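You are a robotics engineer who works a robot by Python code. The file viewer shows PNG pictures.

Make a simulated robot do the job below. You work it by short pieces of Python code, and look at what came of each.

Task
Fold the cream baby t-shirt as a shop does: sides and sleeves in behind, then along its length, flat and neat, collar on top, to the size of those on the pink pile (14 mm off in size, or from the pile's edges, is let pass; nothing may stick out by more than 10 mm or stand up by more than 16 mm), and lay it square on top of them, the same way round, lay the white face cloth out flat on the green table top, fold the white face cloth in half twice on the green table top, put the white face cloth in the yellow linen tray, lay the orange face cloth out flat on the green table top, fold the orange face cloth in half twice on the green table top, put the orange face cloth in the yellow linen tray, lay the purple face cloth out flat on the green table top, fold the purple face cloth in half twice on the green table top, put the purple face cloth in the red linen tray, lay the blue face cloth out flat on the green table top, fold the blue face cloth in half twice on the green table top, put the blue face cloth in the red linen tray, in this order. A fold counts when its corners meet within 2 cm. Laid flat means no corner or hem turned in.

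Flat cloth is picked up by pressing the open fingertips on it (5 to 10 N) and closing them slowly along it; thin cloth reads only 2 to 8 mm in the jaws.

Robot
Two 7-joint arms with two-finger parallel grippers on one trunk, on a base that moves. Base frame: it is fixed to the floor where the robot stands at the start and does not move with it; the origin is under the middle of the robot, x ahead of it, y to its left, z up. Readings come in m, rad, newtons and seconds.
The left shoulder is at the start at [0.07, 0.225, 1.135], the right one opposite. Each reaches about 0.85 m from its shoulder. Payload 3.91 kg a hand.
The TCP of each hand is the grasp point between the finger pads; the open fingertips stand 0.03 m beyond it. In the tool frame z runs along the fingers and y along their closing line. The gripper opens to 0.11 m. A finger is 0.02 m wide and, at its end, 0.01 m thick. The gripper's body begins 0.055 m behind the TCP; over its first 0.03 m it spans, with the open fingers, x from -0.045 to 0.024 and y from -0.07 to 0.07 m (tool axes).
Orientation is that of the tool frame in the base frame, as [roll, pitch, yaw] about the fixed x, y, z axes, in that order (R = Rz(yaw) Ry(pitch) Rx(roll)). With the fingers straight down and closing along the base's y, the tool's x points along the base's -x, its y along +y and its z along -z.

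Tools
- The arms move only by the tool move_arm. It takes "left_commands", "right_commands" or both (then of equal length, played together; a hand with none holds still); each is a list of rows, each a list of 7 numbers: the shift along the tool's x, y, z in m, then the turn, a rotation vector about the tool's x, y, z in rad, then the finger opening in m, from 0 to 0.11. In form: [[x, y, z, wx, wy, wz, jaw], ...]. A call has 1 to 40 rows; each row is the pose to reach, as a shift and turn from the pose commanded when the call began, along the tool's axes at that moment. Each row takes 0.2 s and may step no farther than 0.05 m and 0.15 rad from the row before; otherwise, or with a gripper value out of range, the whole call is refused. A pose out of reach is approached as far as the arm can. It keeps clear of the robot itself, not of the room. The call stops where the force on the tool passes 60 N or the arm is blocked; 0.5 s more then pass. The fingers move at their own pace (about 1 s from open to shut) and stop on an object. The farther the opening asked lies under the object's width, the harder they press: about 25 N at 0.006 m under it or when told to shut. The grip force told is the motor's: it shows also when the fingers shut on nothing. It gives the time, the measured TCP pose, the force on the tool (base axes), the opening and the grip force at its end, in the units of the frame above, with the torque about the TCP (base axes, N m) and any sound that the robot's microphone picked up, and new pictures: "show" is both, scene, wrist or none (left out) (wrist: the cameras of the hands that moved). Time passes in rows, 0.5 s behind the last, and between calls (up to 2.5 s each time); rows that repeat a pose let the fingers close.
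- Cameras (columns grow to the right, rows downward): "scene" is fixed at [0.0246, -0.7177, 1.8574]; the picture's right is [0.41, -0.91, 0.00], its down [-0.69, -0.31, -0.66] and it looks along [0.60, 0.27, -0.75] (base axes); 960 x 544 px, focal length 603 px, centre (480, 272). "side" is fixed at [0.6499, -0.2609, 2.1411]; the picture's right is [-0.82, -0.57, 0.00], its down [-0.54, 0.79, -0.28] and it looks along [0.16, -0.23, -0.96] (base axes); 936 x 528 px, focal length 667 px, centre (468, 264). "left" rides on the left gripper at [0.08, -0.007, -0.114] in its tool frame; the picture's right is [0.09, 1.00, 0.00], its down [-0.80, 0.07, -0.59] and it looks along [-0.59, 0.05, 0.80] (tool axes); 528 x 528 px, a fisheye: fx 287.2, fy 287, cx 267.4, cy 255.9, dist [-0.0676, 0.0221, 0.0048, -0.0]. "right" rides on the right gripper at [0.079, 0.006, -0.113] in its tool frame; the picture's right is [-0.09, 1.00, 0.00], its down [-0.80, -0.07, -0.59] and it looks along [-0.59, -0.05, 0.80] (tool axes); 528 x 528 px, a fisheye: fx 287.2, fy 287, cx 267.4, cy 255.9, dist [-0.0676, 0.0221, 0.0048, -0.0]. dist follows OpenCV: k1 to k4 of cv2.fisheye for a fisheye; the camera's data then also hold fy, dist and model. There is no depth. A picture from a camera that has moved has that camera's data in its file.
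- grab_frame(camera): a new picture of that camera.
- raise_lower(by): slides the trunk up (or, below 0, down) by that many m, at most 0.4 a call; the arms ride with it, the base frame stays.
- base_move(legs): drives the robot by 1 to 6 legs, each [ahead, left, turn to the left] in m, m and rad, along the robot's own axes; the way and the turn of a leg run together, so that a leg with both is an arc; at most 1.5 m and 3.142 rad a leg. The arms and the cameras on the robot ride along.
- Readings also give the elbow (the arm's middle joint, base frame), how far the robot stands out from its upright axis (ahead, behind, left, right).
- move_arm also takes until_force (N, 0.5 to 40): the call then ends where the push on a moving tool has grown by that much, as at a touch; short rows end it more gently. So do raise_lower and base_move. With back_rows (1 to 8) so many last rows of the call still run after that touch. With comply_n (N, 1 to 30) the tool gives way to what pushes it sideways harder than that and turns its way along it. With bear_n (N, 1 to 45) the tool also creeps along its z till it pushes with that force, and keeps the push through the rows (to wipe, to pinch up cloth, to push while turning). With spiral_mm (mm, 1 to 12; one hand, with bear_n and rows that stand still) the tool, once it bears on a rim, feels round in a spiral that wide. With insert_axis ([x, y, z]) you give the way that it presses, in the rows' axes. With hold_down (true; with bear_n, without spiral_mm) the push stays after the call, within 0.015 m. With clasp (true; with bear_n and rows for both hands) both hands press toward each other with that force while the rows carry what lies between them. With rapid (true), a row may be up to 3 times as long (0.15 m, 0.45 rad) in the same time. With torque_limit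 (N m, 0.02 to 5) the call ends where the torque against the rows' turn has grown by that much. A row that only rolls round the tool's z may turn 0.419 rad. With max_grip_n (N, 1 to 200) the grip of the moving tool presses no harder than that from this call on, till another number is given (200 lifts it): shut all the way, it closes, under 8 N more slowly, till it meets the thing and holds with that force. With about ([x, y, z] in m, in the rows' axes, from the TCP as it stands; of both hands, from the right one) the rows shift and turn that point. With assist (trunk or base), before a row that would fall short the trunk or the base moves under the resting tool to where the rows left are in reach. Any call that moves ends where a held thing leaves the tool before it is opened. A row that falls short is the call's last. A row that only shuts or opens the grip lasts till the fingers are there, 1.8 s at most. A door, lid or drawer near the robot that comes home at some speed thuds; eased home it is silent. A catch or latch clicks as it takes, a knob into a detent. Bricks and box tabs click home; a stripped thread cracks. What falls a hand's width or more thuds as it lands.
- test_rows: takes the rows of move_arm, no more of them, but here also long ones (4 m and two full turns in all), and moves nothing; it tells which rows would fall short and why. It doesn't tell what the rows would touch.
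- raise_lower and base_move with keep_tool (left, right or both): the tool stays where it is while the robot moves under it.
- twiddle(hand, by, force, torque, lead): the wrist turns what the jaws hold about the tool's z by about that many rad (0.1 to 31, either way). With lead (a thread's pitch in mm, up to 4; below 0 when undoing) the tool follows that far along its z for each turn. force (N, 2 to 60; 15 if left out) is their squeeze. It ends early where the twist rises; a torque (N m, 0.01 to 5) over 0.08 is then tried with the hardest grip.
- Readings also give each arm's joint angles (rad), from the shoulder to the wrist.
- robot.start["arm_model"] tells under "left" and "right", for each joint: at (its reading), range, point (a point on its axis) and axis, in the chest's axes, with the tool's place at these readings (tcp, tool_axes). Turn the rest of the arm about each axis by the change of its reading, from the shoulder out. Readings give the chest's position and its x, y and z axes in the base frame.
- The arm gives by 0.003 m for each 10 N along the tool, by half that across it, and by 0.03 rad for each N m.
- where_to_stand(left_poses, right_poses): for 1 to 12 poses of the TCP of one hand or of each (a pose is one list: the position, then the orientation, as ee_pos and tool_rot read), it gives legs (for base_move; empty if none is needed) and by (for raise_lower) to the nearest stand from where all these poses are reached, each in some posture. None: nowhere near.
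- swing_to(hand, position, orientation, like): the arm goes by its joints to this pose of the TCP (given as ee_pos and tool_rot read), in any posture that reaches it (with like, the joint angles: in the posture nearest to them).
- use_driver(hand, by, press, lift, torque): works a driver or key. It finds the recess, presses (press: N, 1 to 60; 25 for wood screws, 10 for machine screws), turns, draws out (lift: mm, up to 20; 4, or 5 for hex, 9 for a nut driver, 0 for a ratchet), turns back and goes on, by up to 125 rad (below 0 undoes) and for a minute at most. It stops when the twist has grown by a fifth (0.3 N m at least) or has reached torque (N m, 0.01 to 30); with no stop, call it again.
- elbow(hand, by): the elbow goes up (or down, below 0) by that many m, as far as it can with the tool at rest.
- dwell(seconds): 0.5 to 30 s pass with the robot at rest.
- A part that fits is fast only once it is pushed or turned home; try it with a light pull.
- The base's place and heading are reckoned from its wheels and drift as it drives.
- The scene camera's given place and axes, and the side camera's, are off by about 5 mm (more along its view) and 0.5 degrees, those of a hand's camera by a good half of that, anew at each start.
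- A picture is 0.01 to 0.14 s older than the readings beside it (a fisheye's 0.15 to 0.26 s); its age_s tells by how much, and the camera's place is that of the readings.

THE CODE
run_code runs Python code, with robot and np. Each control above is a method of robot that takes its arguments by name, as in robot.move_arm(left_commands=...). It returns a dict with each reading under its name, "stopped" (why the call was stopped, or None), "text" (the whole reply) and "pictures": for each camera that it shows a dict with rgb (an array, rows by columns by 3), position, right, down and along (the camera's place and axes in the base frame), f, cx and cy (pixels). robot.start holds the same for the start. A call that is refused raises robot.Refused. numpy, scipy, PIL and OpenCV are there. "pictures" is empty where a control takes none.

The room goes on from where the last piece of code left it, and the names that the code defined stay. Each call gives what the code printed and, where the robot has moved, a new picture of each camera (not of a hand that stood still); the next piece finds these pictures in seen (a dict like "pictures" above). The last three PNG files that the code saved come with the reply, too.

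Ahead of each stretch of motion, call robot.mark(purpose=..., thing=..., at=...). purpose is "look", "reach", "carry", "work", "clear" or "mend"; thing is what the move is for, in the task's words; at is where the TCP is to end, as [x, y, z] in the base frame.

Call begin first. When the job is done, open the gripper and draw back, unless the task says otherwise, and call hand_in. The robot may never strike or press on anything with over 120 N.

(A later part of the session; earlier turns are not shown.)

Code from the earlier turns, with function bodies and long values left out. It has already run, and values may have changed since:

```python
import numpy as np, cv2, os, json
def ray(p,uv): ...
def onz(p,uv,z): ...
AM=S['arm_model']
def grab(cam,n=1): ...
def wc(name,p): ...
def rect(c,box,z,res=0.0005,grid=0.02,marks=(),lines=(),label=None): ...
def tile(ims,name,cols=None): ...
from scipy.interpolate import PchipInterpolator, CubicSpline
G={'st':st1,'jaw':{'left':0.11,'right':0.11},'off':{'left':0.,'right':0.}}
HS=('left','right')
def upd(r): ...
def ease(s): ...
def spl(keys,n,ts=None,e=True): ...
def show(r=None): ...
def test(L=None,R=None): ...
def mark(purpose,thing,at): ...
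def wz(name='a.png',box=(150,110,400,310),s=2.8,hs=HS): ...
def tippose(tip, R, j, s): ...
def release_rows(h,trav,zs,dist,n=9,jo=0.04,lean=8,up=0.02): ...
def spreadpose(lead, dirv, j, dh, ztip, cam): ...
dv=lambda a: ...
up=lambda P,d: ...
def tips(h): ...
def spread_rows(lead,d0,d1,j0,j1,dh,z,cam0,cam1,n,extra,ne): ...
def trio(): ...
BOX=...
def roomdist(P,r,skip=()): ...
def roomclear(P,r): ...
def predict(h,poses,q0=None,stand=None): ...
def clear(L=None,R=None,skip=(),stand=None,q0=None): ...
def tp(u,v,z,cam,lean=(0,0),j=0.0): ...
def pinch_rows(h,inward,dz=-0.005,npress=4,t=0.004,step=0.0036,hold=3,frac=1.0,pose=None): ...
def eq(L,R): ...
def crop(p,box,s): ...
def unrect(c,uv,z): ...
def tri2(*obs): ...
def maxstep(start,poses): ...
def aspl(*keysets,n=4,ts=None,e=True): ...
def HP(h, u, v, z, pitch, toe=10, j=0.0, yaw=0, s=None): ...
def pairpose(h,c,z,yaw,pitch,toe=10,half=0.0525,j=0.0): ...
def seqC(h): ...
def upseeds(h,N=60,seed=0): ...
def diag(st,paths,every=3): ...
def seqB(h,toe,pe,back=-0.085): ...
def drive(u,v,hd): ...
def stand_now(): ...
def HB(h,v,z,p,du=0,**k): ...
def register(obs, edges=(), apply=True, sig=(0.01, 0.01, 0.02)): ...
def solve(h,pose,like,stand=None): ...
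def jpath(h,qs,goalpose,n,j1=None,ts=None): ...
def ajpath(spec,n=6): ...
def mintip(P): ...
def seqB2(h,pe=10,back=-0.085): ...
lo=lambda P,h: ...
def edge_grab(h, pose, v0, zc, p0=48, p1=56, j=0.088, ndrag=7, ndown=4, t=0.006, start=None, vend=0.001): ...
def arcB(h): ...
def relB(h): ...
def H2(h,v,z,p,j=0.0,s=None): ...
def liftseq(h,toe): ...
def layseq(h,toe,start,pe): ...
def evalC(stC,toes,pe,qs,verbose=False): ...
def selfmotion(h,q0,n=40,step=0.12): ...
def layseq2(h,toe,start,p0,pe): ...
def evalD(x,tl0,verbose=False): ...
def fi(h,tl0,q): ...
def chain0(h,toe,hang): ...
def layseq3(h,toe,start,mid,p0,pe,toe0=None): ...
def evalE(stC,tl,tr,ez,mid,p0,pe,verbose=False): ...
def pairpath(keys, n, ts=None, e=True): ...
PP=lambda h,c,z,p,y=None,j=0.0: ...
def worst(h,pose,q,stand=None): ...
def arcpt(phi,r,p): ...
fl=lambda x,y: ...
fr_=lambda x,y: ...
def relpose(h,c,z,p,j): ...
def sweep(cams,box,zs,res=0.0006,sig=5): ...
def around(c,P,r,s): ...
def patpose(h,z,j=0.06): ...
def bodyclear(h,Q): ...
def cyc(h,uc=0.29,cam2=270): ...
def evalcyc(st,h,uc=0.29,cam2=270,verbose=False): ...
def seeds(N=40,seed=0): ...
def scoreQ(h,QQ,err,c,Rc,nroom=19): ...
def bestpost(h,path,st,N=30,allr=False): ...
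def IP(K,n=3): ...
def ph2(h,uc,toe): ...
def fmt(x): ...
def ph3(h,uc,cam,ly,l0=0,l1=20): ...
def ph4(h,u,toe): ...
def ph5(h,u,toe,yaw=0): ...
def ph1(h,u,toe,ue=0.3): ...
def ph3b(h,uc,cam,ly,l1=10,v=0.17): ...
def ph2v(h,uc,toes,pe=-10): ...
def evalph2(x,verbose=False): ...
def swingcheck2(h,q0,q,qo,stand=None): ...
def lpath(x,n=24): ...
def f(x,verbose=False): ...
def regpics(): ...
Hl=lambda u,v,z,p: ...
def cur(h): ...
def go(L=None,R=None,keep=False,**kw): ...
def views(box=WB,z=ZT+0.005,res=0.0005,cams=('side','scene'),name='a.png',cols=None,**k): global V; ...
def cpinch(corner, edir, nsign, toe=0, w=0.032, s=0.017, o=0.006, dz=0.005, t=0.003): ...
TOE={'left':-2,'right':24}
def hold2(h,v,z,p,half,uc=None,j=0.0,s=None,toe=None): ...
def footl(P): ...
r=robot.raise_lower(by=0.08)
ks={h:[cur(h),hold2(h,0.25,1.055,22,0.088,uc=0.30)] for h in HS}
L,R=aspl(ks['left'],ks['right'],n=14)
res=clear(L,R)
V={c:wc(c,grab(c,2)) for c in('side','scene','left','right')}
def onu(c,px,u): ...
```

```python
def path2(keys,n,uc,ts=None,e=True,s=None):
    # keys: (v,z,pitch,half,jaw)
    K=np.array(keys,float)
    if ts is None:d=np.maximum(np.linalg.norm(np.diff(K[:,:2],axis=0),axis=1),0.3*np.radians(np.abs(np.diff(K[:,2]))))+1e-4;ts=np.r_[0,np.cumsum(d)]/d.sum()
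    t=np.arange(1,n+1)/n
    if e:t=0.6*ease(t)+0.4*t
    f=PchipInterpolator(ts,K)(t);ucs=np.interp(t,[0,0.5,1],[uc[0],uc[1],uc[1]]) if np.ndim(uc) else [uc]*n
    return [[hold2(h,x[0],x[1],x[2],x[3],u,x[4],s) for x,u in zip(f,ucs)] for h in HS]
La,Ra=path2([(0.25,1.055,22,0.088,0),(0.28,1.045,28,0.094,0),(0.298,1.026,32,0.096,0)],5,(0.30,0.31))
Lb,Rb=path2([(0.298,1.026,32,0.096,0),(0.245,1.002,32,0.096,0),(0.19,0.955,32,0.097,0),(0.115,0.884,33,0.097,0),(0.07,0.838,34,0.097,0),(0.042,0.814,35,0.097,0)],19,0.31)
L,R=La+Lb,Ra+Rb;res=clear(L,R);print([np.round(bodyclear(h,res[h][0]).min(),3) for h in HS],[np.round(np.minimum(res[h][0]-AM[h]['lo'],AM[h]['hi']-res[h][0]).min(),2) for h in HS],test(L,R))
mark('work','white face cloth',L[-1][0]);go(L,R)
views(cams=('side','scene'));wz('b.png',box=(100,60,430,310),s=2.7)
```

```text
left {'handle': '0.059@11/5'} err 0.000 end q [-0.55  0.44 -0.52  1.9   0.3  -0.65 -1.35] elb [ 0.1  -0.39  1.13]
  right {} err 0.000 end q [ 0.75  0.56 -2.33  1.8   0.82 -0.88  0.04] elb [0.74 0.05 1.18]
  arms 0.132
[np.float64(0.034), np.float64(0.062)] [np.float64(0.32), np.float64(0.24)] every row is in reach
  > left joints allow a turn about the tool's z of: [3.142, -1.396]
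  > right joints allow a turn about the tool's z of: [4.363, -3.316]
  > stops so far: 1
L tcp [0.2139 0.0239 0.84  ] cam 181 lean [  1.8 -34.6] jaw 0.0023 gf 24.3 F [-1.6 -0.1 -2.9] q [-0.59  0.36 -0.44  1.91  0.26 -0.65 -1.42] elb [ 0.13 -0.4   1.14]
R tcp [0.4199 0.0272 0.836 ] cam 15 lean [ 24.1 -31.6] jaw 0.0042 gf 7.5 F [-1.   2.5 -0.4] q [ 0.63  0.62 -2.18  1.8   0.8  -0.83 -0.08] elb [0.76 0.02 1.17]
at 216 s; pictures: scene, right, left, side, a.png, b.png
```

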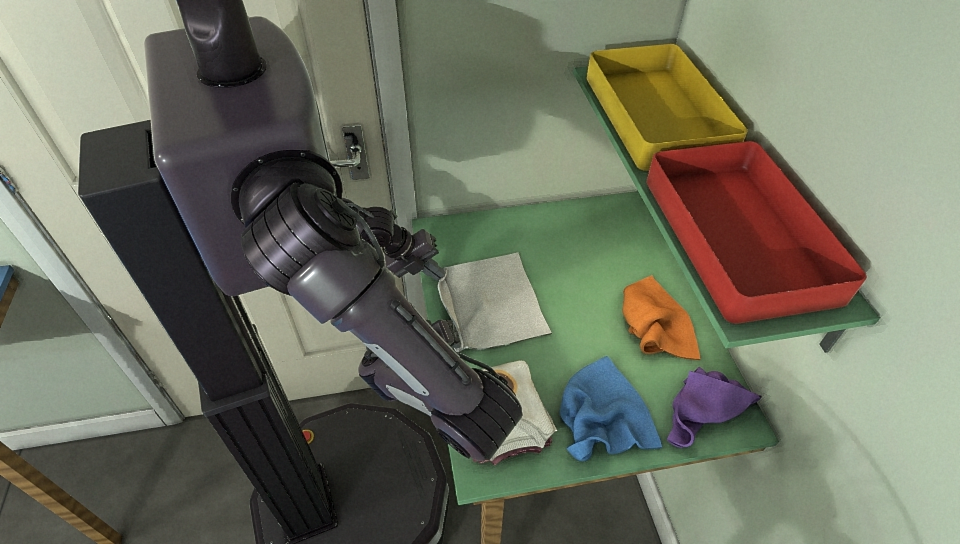

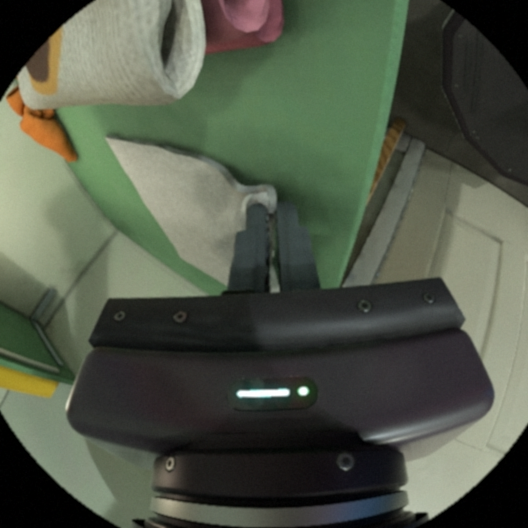

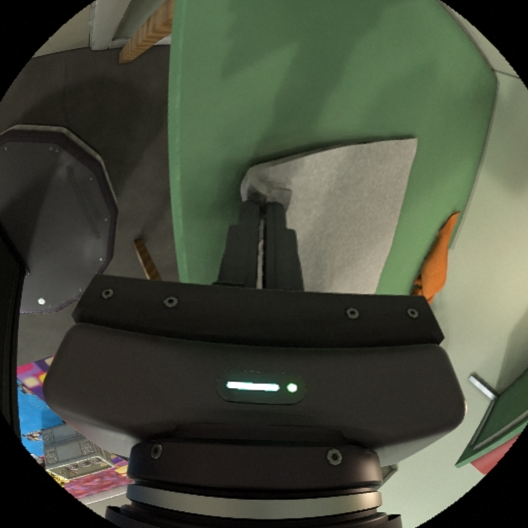

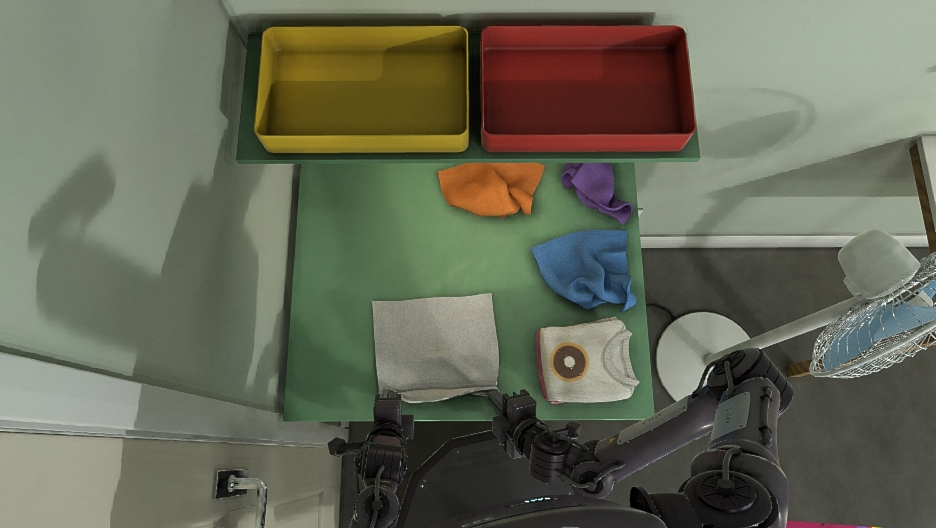

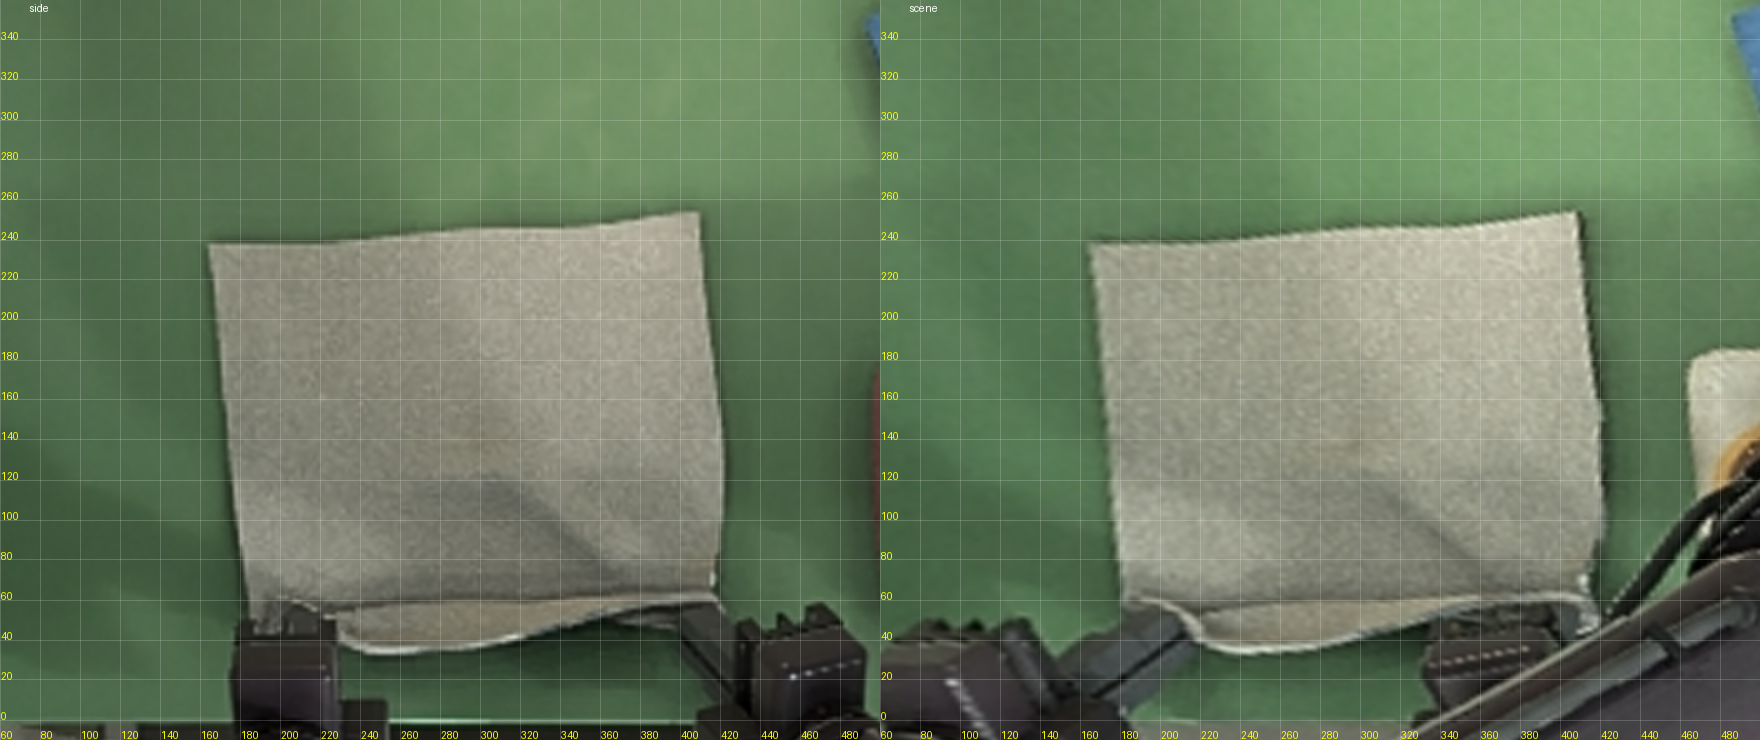

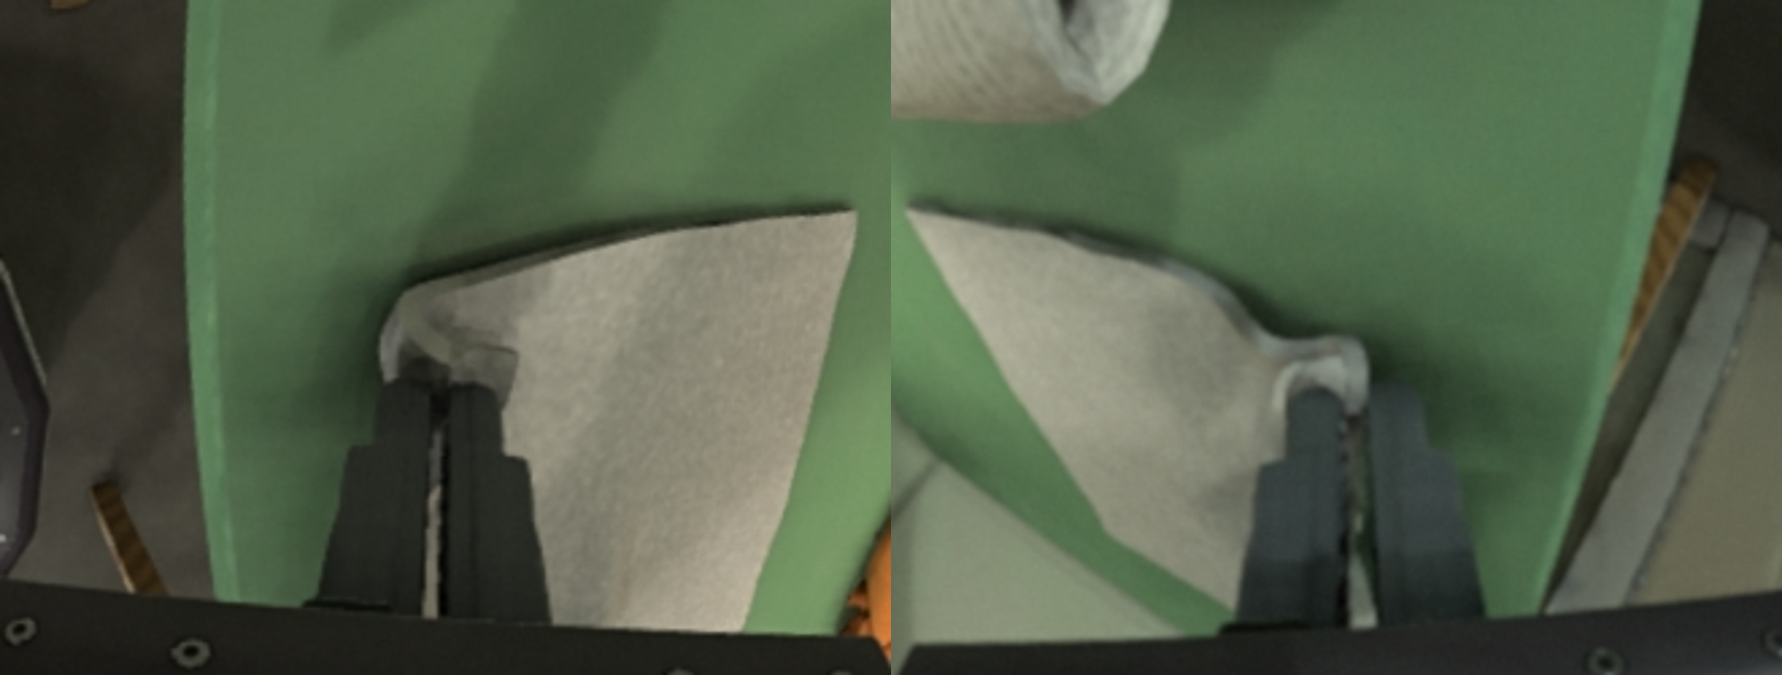

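```python
BOX['pile']=([0.495,0.025,0.78],[0.69,0.195,0.872])
def release2(keys,ts,n,uc,half,s='low',lead=1,toe=None):
    # keys: (v,z,pitch,jaw) of the pad tip s
    f=PchipInterpolator(ts,np.array(keys,float))(np.arange(1,n+1));o=[]
    for h in HS:
        P=[hold2(h,x[0],x[1],x[2],half,uc,x[3],s,None if toe is None else toe[h]) for x in f]
        o.append([(p,R,max(0.012,P[min(i+lead,n-1)][2])) for i,(p,R,j) in enumerate(P)])
    return o
print({h:np.round(tips(h),4) for h in HS})
L,R=release2([(0.041,0.813,35,0.003),(0.040,0.813,35,0.006),(0.030,0.812,35,0.022),(0.0,0.813,35,0.03),(-0.02,0.83,33,0.032),(-0.022,0.85,30,0.032)],[0,1,3.5,6.5,9,11],11,0.31,0.097)
res=clear(L,R);print([np.round(bodyclear(h,res[h][0]).min(),3) for h in HS],[np.round(np.minimum(res[h][0]-AM[h]['lo'],AM[h]['hi']-res[h][0]).min(),2) for h in HS],test(L,R))
mark('clear','white face cloth',L[-1][0]);go(L,R)
views(box=(0.1,-0.04,0.5,0.3),res=0.00045);wz('b.png',box=(100,60,430,310),s=2.7)
```

```text
{'left': array([[0.213 , 0.033 , 0.8098],
       [0.213 , 0.04  , 0.8147],
       [0.213 , 0.0419, 0.816 ],
       [0.213 , 0.0489, 0.8208]]), 'right': array([[0.4076, 0.0516, 0.8197],
       [0.4076, 0.0446, 0.8148],
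       [0.4076, 0.0412, 0.8124],
       [0.4077, 0.0342, 0.8075]])}
  left {} err 0.000 end q [-0.75  0.44 -0.43  2.13  0.33 -0.79 -1.46] elb [ 0.11 -0.44  1.16]
  right {'pile': '0.024@0/22'} err 0.000 end q [ 0.64  0.66 -2.22  2.01  0.89 -0.93 -0.18] elb [0.77 0.02 1.18]
  arms 0.146
[np.float64(0.027), np.float64(0.035)] [np.float64(0.38), np.float64(0.32)] every row is in reach
  > left joints allow a turn about the tool's z of: [2.967, -1.571]
  > right joints allow a turn about the tool's z of: [4.538, -3.142]
  > stops so far: 1
L tcp [ 0.2142 -0.0227  0.8828] cam 181 lean [  2.1 -30.5] jaw 0.0323 gf 0.0 F [-2.9 -1.9 -3.5] q [-0.75  0.45 -0.44  2.13  0.33 -0.77 -1.45] elb [ 0.11 -0.44  1.17]
R tcp [ 0.4189 -0.0219  0.8812] cam 13 lean [ 23.9 -27.1] jaw 0.0321 gf 0.1 F [ 0.2  3.4 -2.6] q [ 0.56  0.68 -2.15  2.02  0.9  -0.92 -0.25] elb [0.78 0.01 1.17]
at 219 s; pictures: scene, right, left, side, a.png, b.png
```

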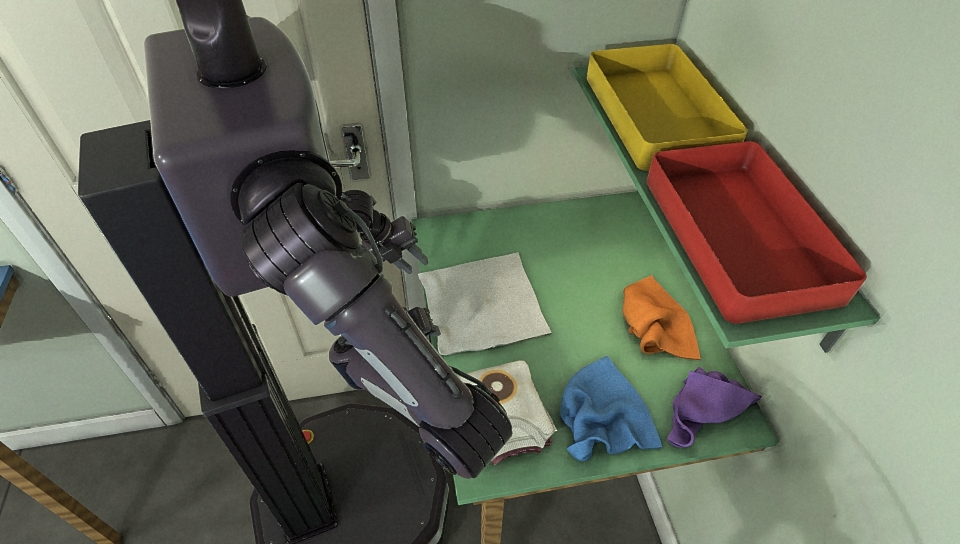

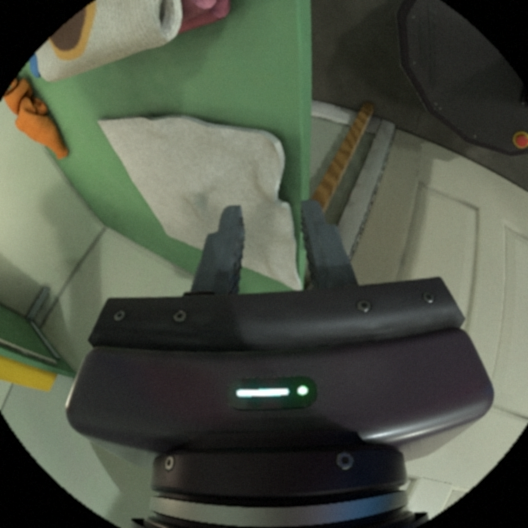

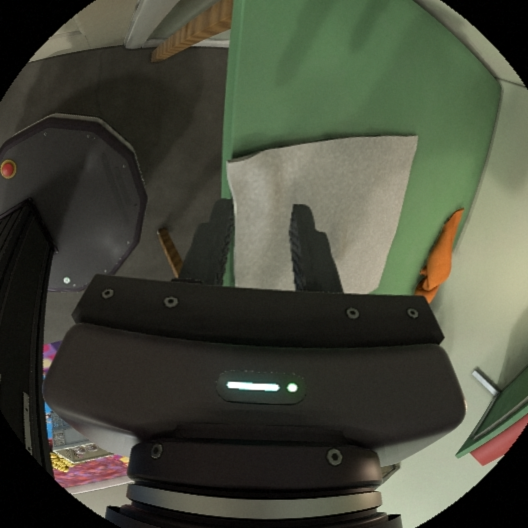

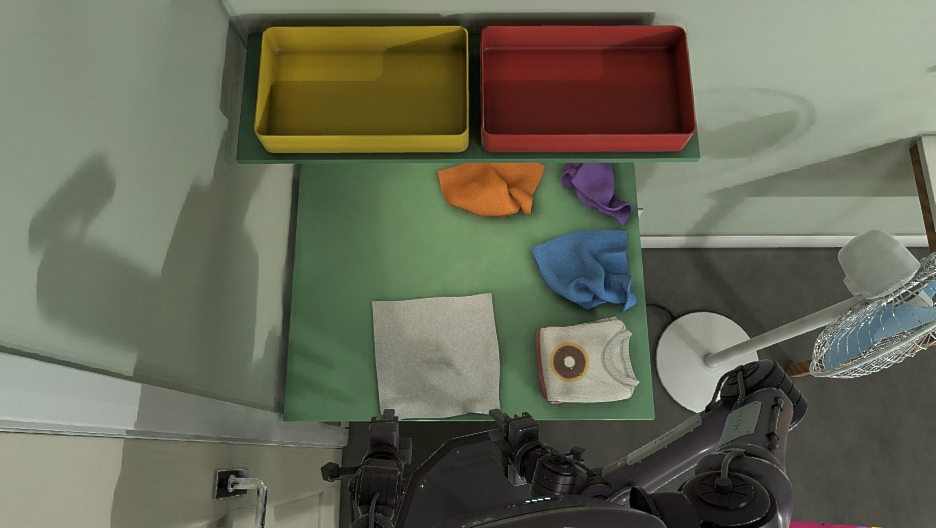

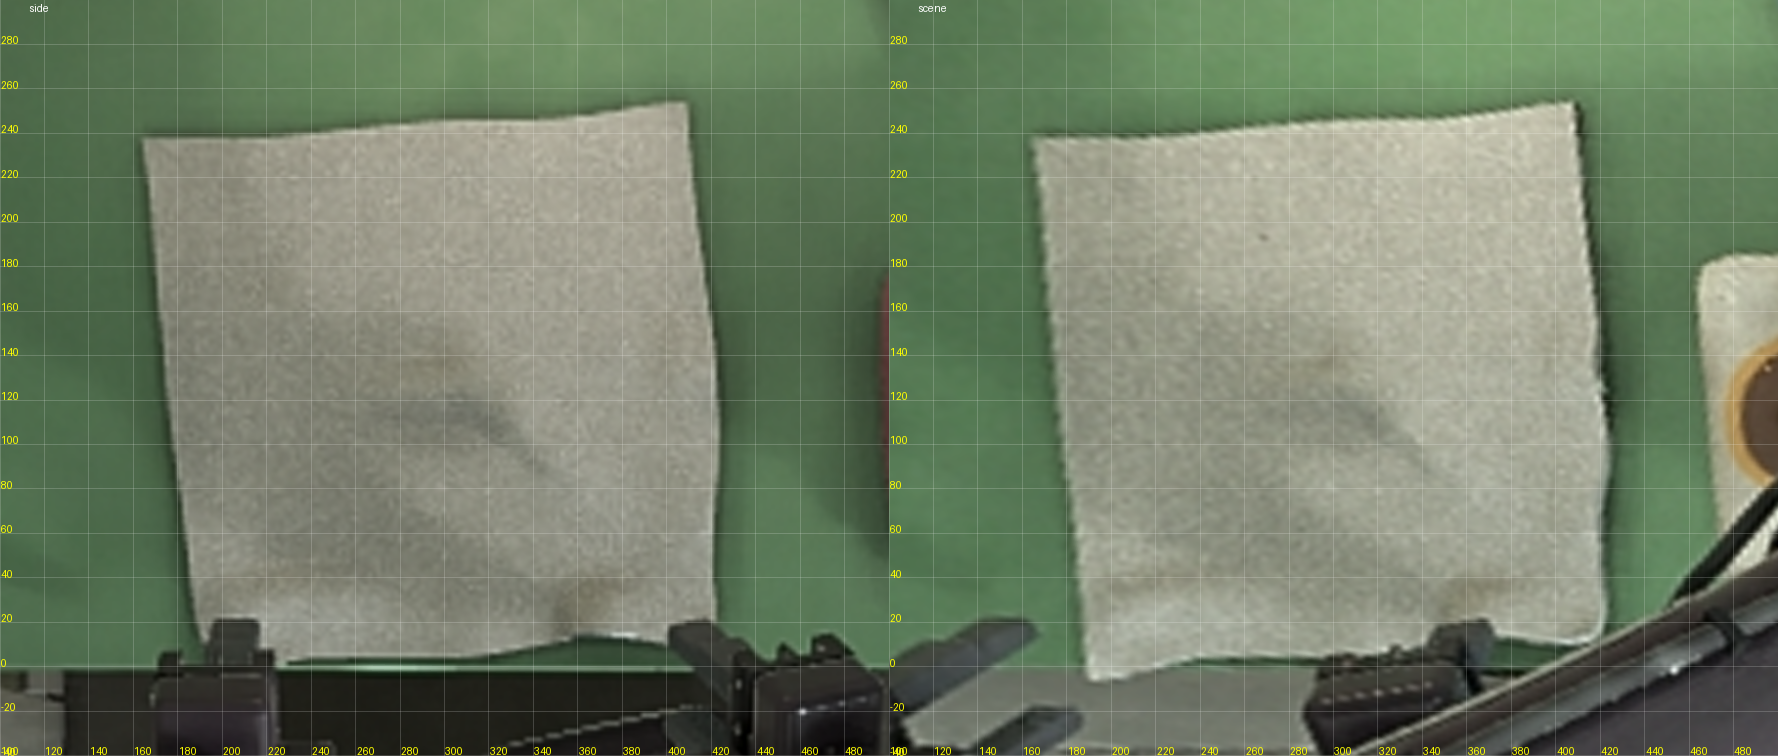

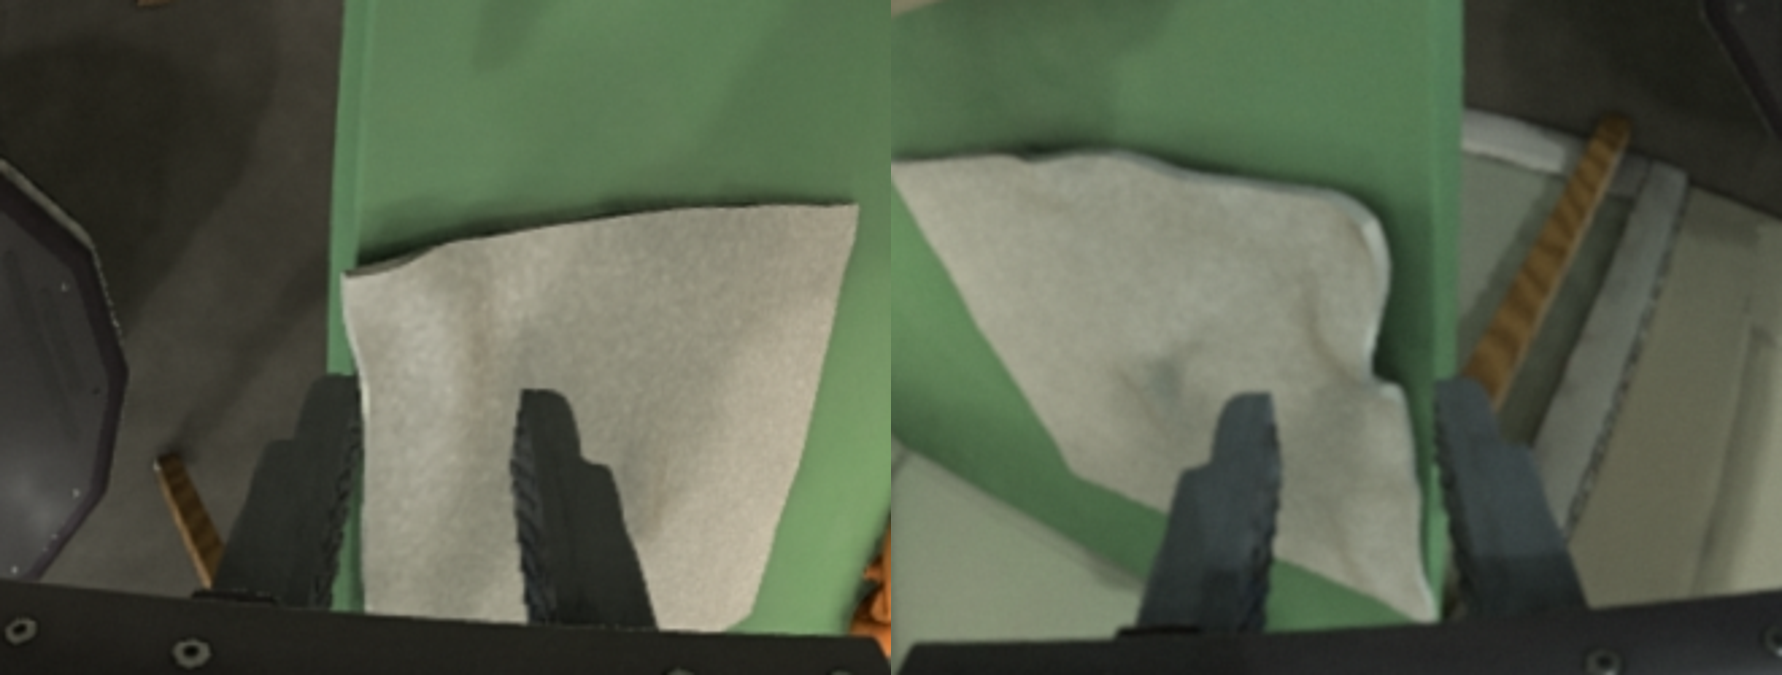

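```python
def U(h,u,v,z,p=30,j=0.065,toe=None):return HP(h,u,v,z,p,TOE[h] if toe is None else toe,j,0,'up')
ZP={'left':0.802,'right':0.8048}
pl_,pr_=np.array([0.207,0.019]),np.array([0.399,0.033]);dl,dr=np.array([-0.001,0.007]),np.array([0.013,0.0])
rows={}
for h,p,d in(('left',pl_,dl),('right',pr_,dr)):
    z=ZP[h]
    rows[h]=spl([cur(h),U(h,*p,0.84),U(h,*p,z)],6)+[U(h,*(p+d*s),z) for s in(0.15,0.5,0.85,1)]+[U(h,*(p+d),z+dz) for dz in(0.006,0.018,0.026)]
    print(h,[tuple(np.round(P[0]+P[1]@np.array([0,(-1 if h=='left' else 1)*P[2]/2,0.03]),3)[1:].tolist()) for P in rows[h][:7]])
L,R=rows['left'],rows['right']
res=clear(L,R);print([np.round(bodyclear(h,res[h][0]).min(),3) for h in HS],test(L,R))
mark('work','white face cloth',R[9][0]);go(L,R)
views(box=(0.1,-0.04,0.5,0.3),res=0.00045);wz('b.png',box=(100,60,430,310),s=2.7)
```

```text
left [(-0.026, 0.84), (-0.034, 0.823), (-0.037, 0.805), (-0.037, 0.79), (-0.037, 0.777), (-0.037, 0.77), (-0.036, 0.77)]
right [(-0.022, 0.841), (-0.023, 0.826), (-0.023, 0.808), (-0.023, 0.793), (-0.023, 0.78), (-0.023, 0.772), (-0.023, 0.772)]
  left {} err 0.000 end q [-0.68  0.41 -0.42  1.97  0.25 -0.7  -1.4 ] elb [ 0.12 -0.42  1.15]
  right {'pile': '0.033@9/19'} err 0.000 end q [ 0.54  0.68 -2.1   1.87  0.74 -0.82 -0.09] elb [0.78 0.   1.17]
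  arms 0.144
[np.float64(0.033), np.float64(0.038)] every row is in reach
  > left joints allow a turn about the tool's z of: [3.142, -1.396]
  > right joints allow a turn about the tool's z of: [4.363, -3.316]
  > stops so far: 1
L tcp [ 0.2068 -0.0166  0.8382] cam 181 lean [  2.1 -29.7] jaw 0.0654 gf 0.1 F [-1.7 -0.7 -4.2] q [-0.68  0.41 -0.42  1.97  0.25 -0.7  -1.4 ] elb [ 0.12 -0.42  1.15]
R tcp [ 0.4243 -0.0093  0.839 ] cam 13 lean [ 23.8 -27.3] jaw 0.0652 gf 0.1 F [ 1.3  2.  -2.3] q [ 0.55  0.67 -2.12  1.87  0.78 -0.83 -0.11] elb [0.78 0.01 1.16]
at 223 s; pictures: scene, right, left, side, a.png, b.png
```

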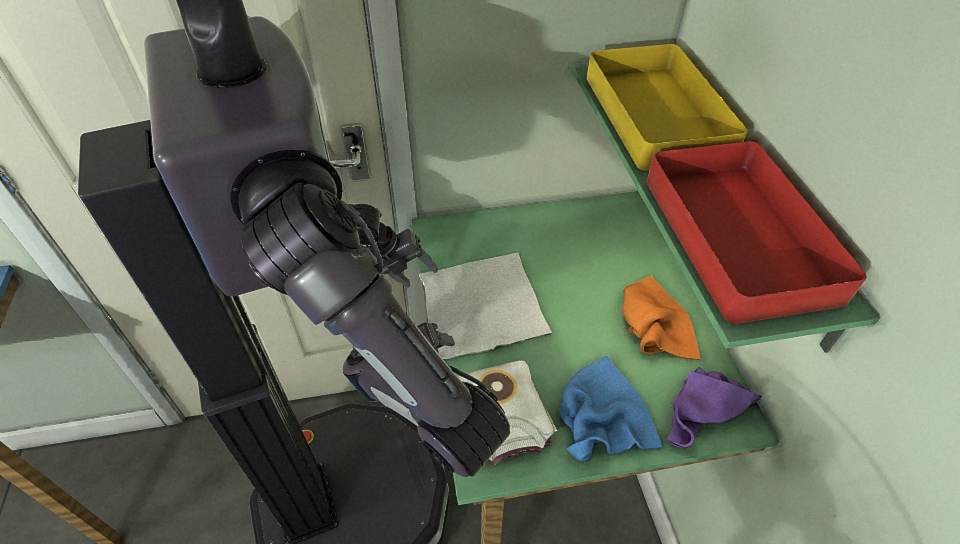

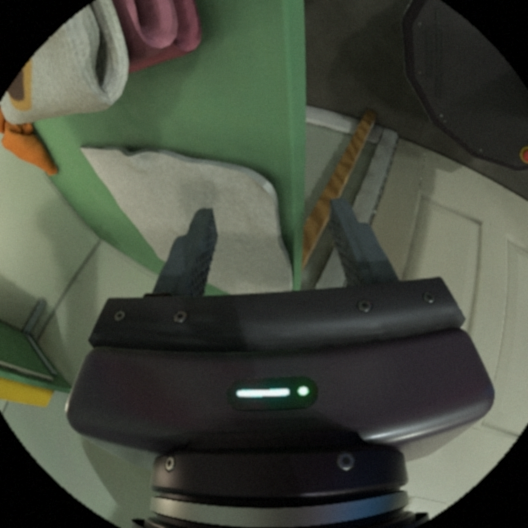

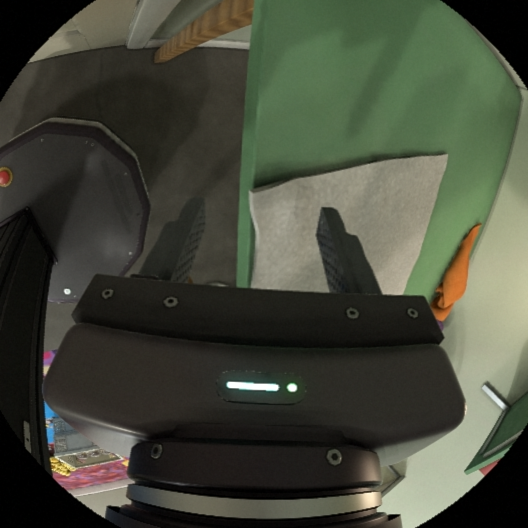

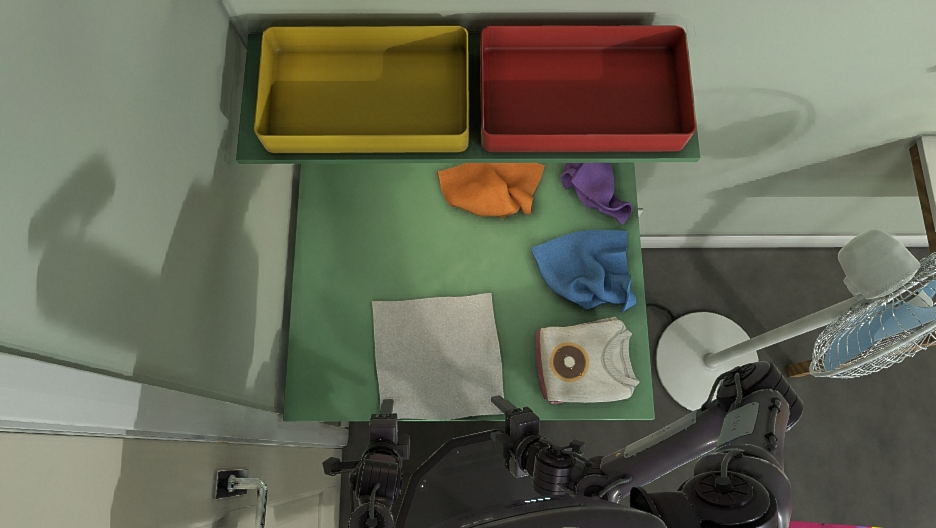

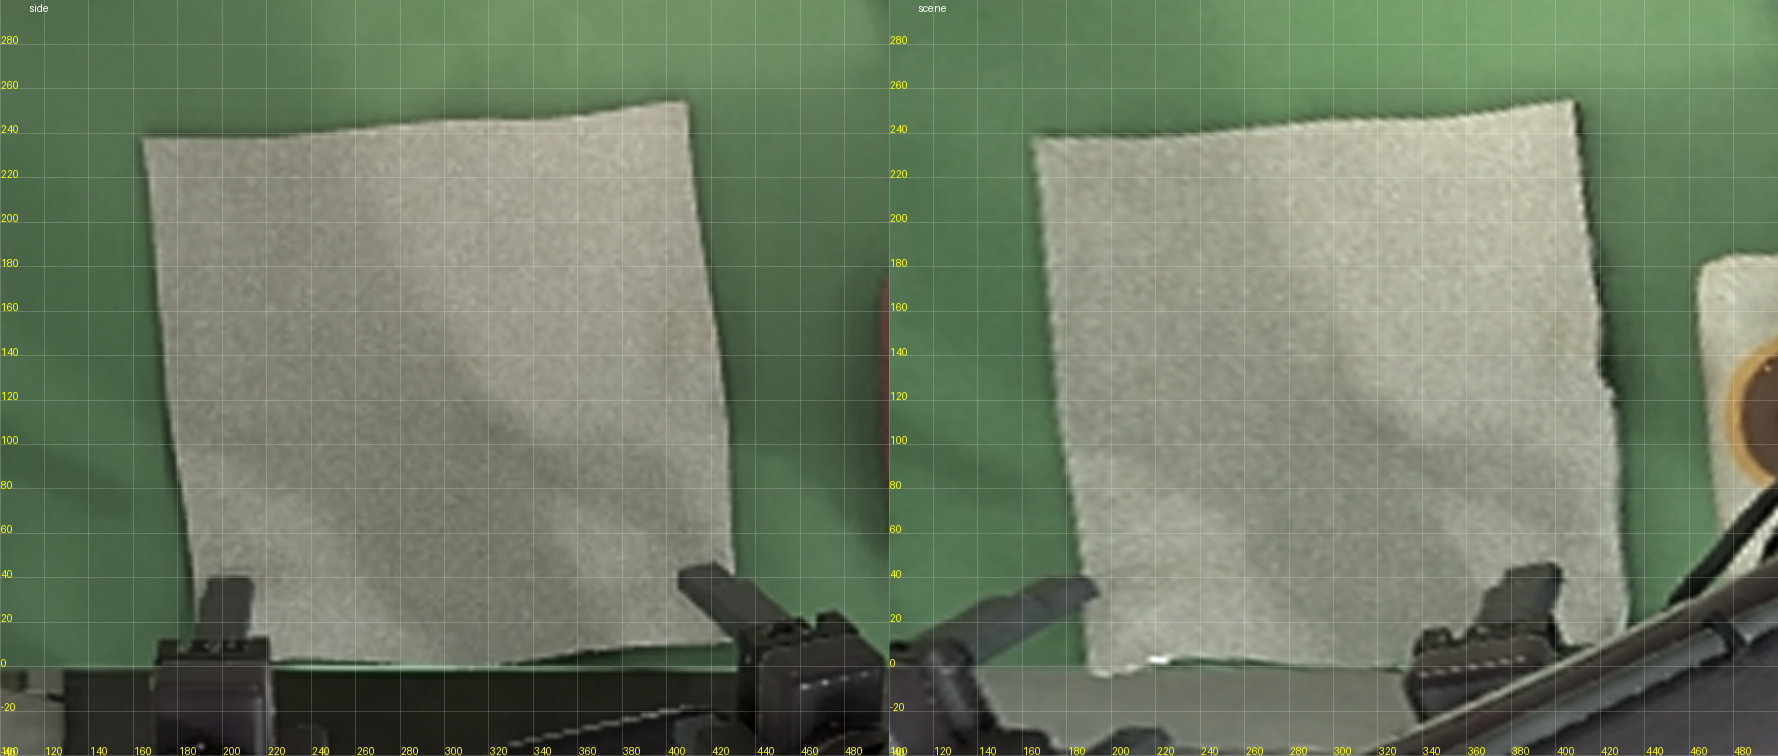

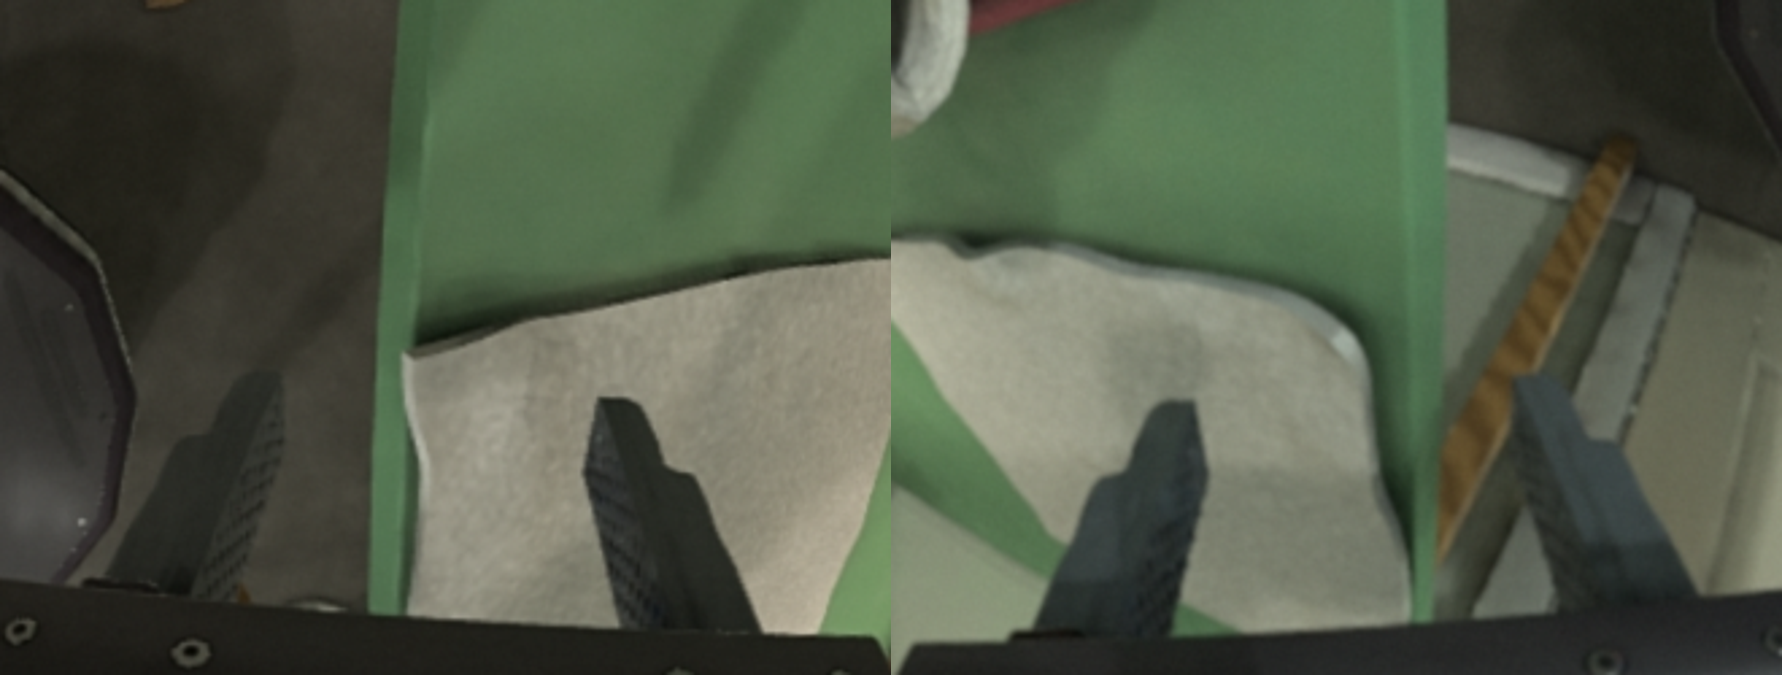

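```python
def edge2(h,p0,u1,zc,toe=None,pit=(30,50),j=0.065,t=0.004,ndown=3,ndrag=4,vend=0.0,out=0.005,via=None,nclose=6):
    P=lambda u,v,z,p,j:U(h,u,v,z,p,j,toe)
    o=spl([cur(h)]+([via] if via is not None else [])+[P(*p0,zc,pit[0],j)],ndown)
    for i in range(1,ndrag+1):
        s=ease(i/ndrag);o.append(P(p0[0]+(u1-p0[0])*s,p0[1]+(vend-p0[1])*s,zc,pit[0]+(pit[1]-pit[0])*s,j))
    js=list(np.linspace(j,0.0,nclose+1)[1:]);prev=[j]+js
    for i in range(nclose+2):
        s=min(1,(i+1)/(nclose-1));p,R,_=P(u1,vend-out*s,zc+0.004*s,pit[1],max(js[min(i,nclose-1)],t));o.append((p,R,prev[min(i,nclose)]))
    return o+[o[-1]]*2
L=edge2('left',(0.209,0.021),0.209,ZP['left'],ndrag=5);R=edge2('right',(0.410,0.034),0.411,ZP['right'],ndrag=5)
res=clear(L,R);print([np.round(bodyclear(h,res[h][0]).min(),3) for h in HS],[np.round(np.minimum(res[h][0]-AM[h]['lo'],AM[h]['hi']-res[h][0]).min(),2) for h in HS],test(L,R))
mark('reach','white face cloth',L[-1][0]);go(L,R)
views(box=(0.1,-0.06,0.5,0.28),res=0.00045);wz('b.png',box=(100,60,430,310),s=2.7)
```

```text
left {} err 0.000 end q [-0.75  0.41 -0.48  1.8   0.38 -0.13 -1.39] elb [ 0.12 -0.44  1.16]
  right {'pile': '0.033@2/19'} err 0.000 end q [ 0.35  0.43 -2.23  1.54  1.37 -0.68 -0.51] elb [ 0.72 -0.04  1.12]
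  arms 0.153
[np.float64(0.059), np.float64(0.051)] [np.float64(0.4), np.float64(0.09)] every row is in reach
  > left joints allow a turn about the tool's z of: [1.92, -2.618]
  > right joints allow a turn about the tool's z of: [4.538, -2.443]
  > stops so far: 1
L tcp [ 0.2099 -0.03    0.8235] cam 181 lean [  1.9 -50.3] jaw 0.0034 gf 25.5 F [-1.9 -0.1 -1.7] q [-0.76  0.41 -0.46  1.8   0.37 -0.1  -1.39] elb [ 0.12 -0.44  1.17]
R tcp [ 0.4228 -0.0272  0.8251] cam 19 lean [ 24.  -44.6] jaw 0.0030 gf 24.6 F [1.2 2.4 1.4] q [ 0.17  0.5  -1.96  1.57  1.26 -0.52 -0.62] elb [ 0.75 -0.08  1.11]
at 228 s; pictures: scene, right, left, side, a.png, b.png
```

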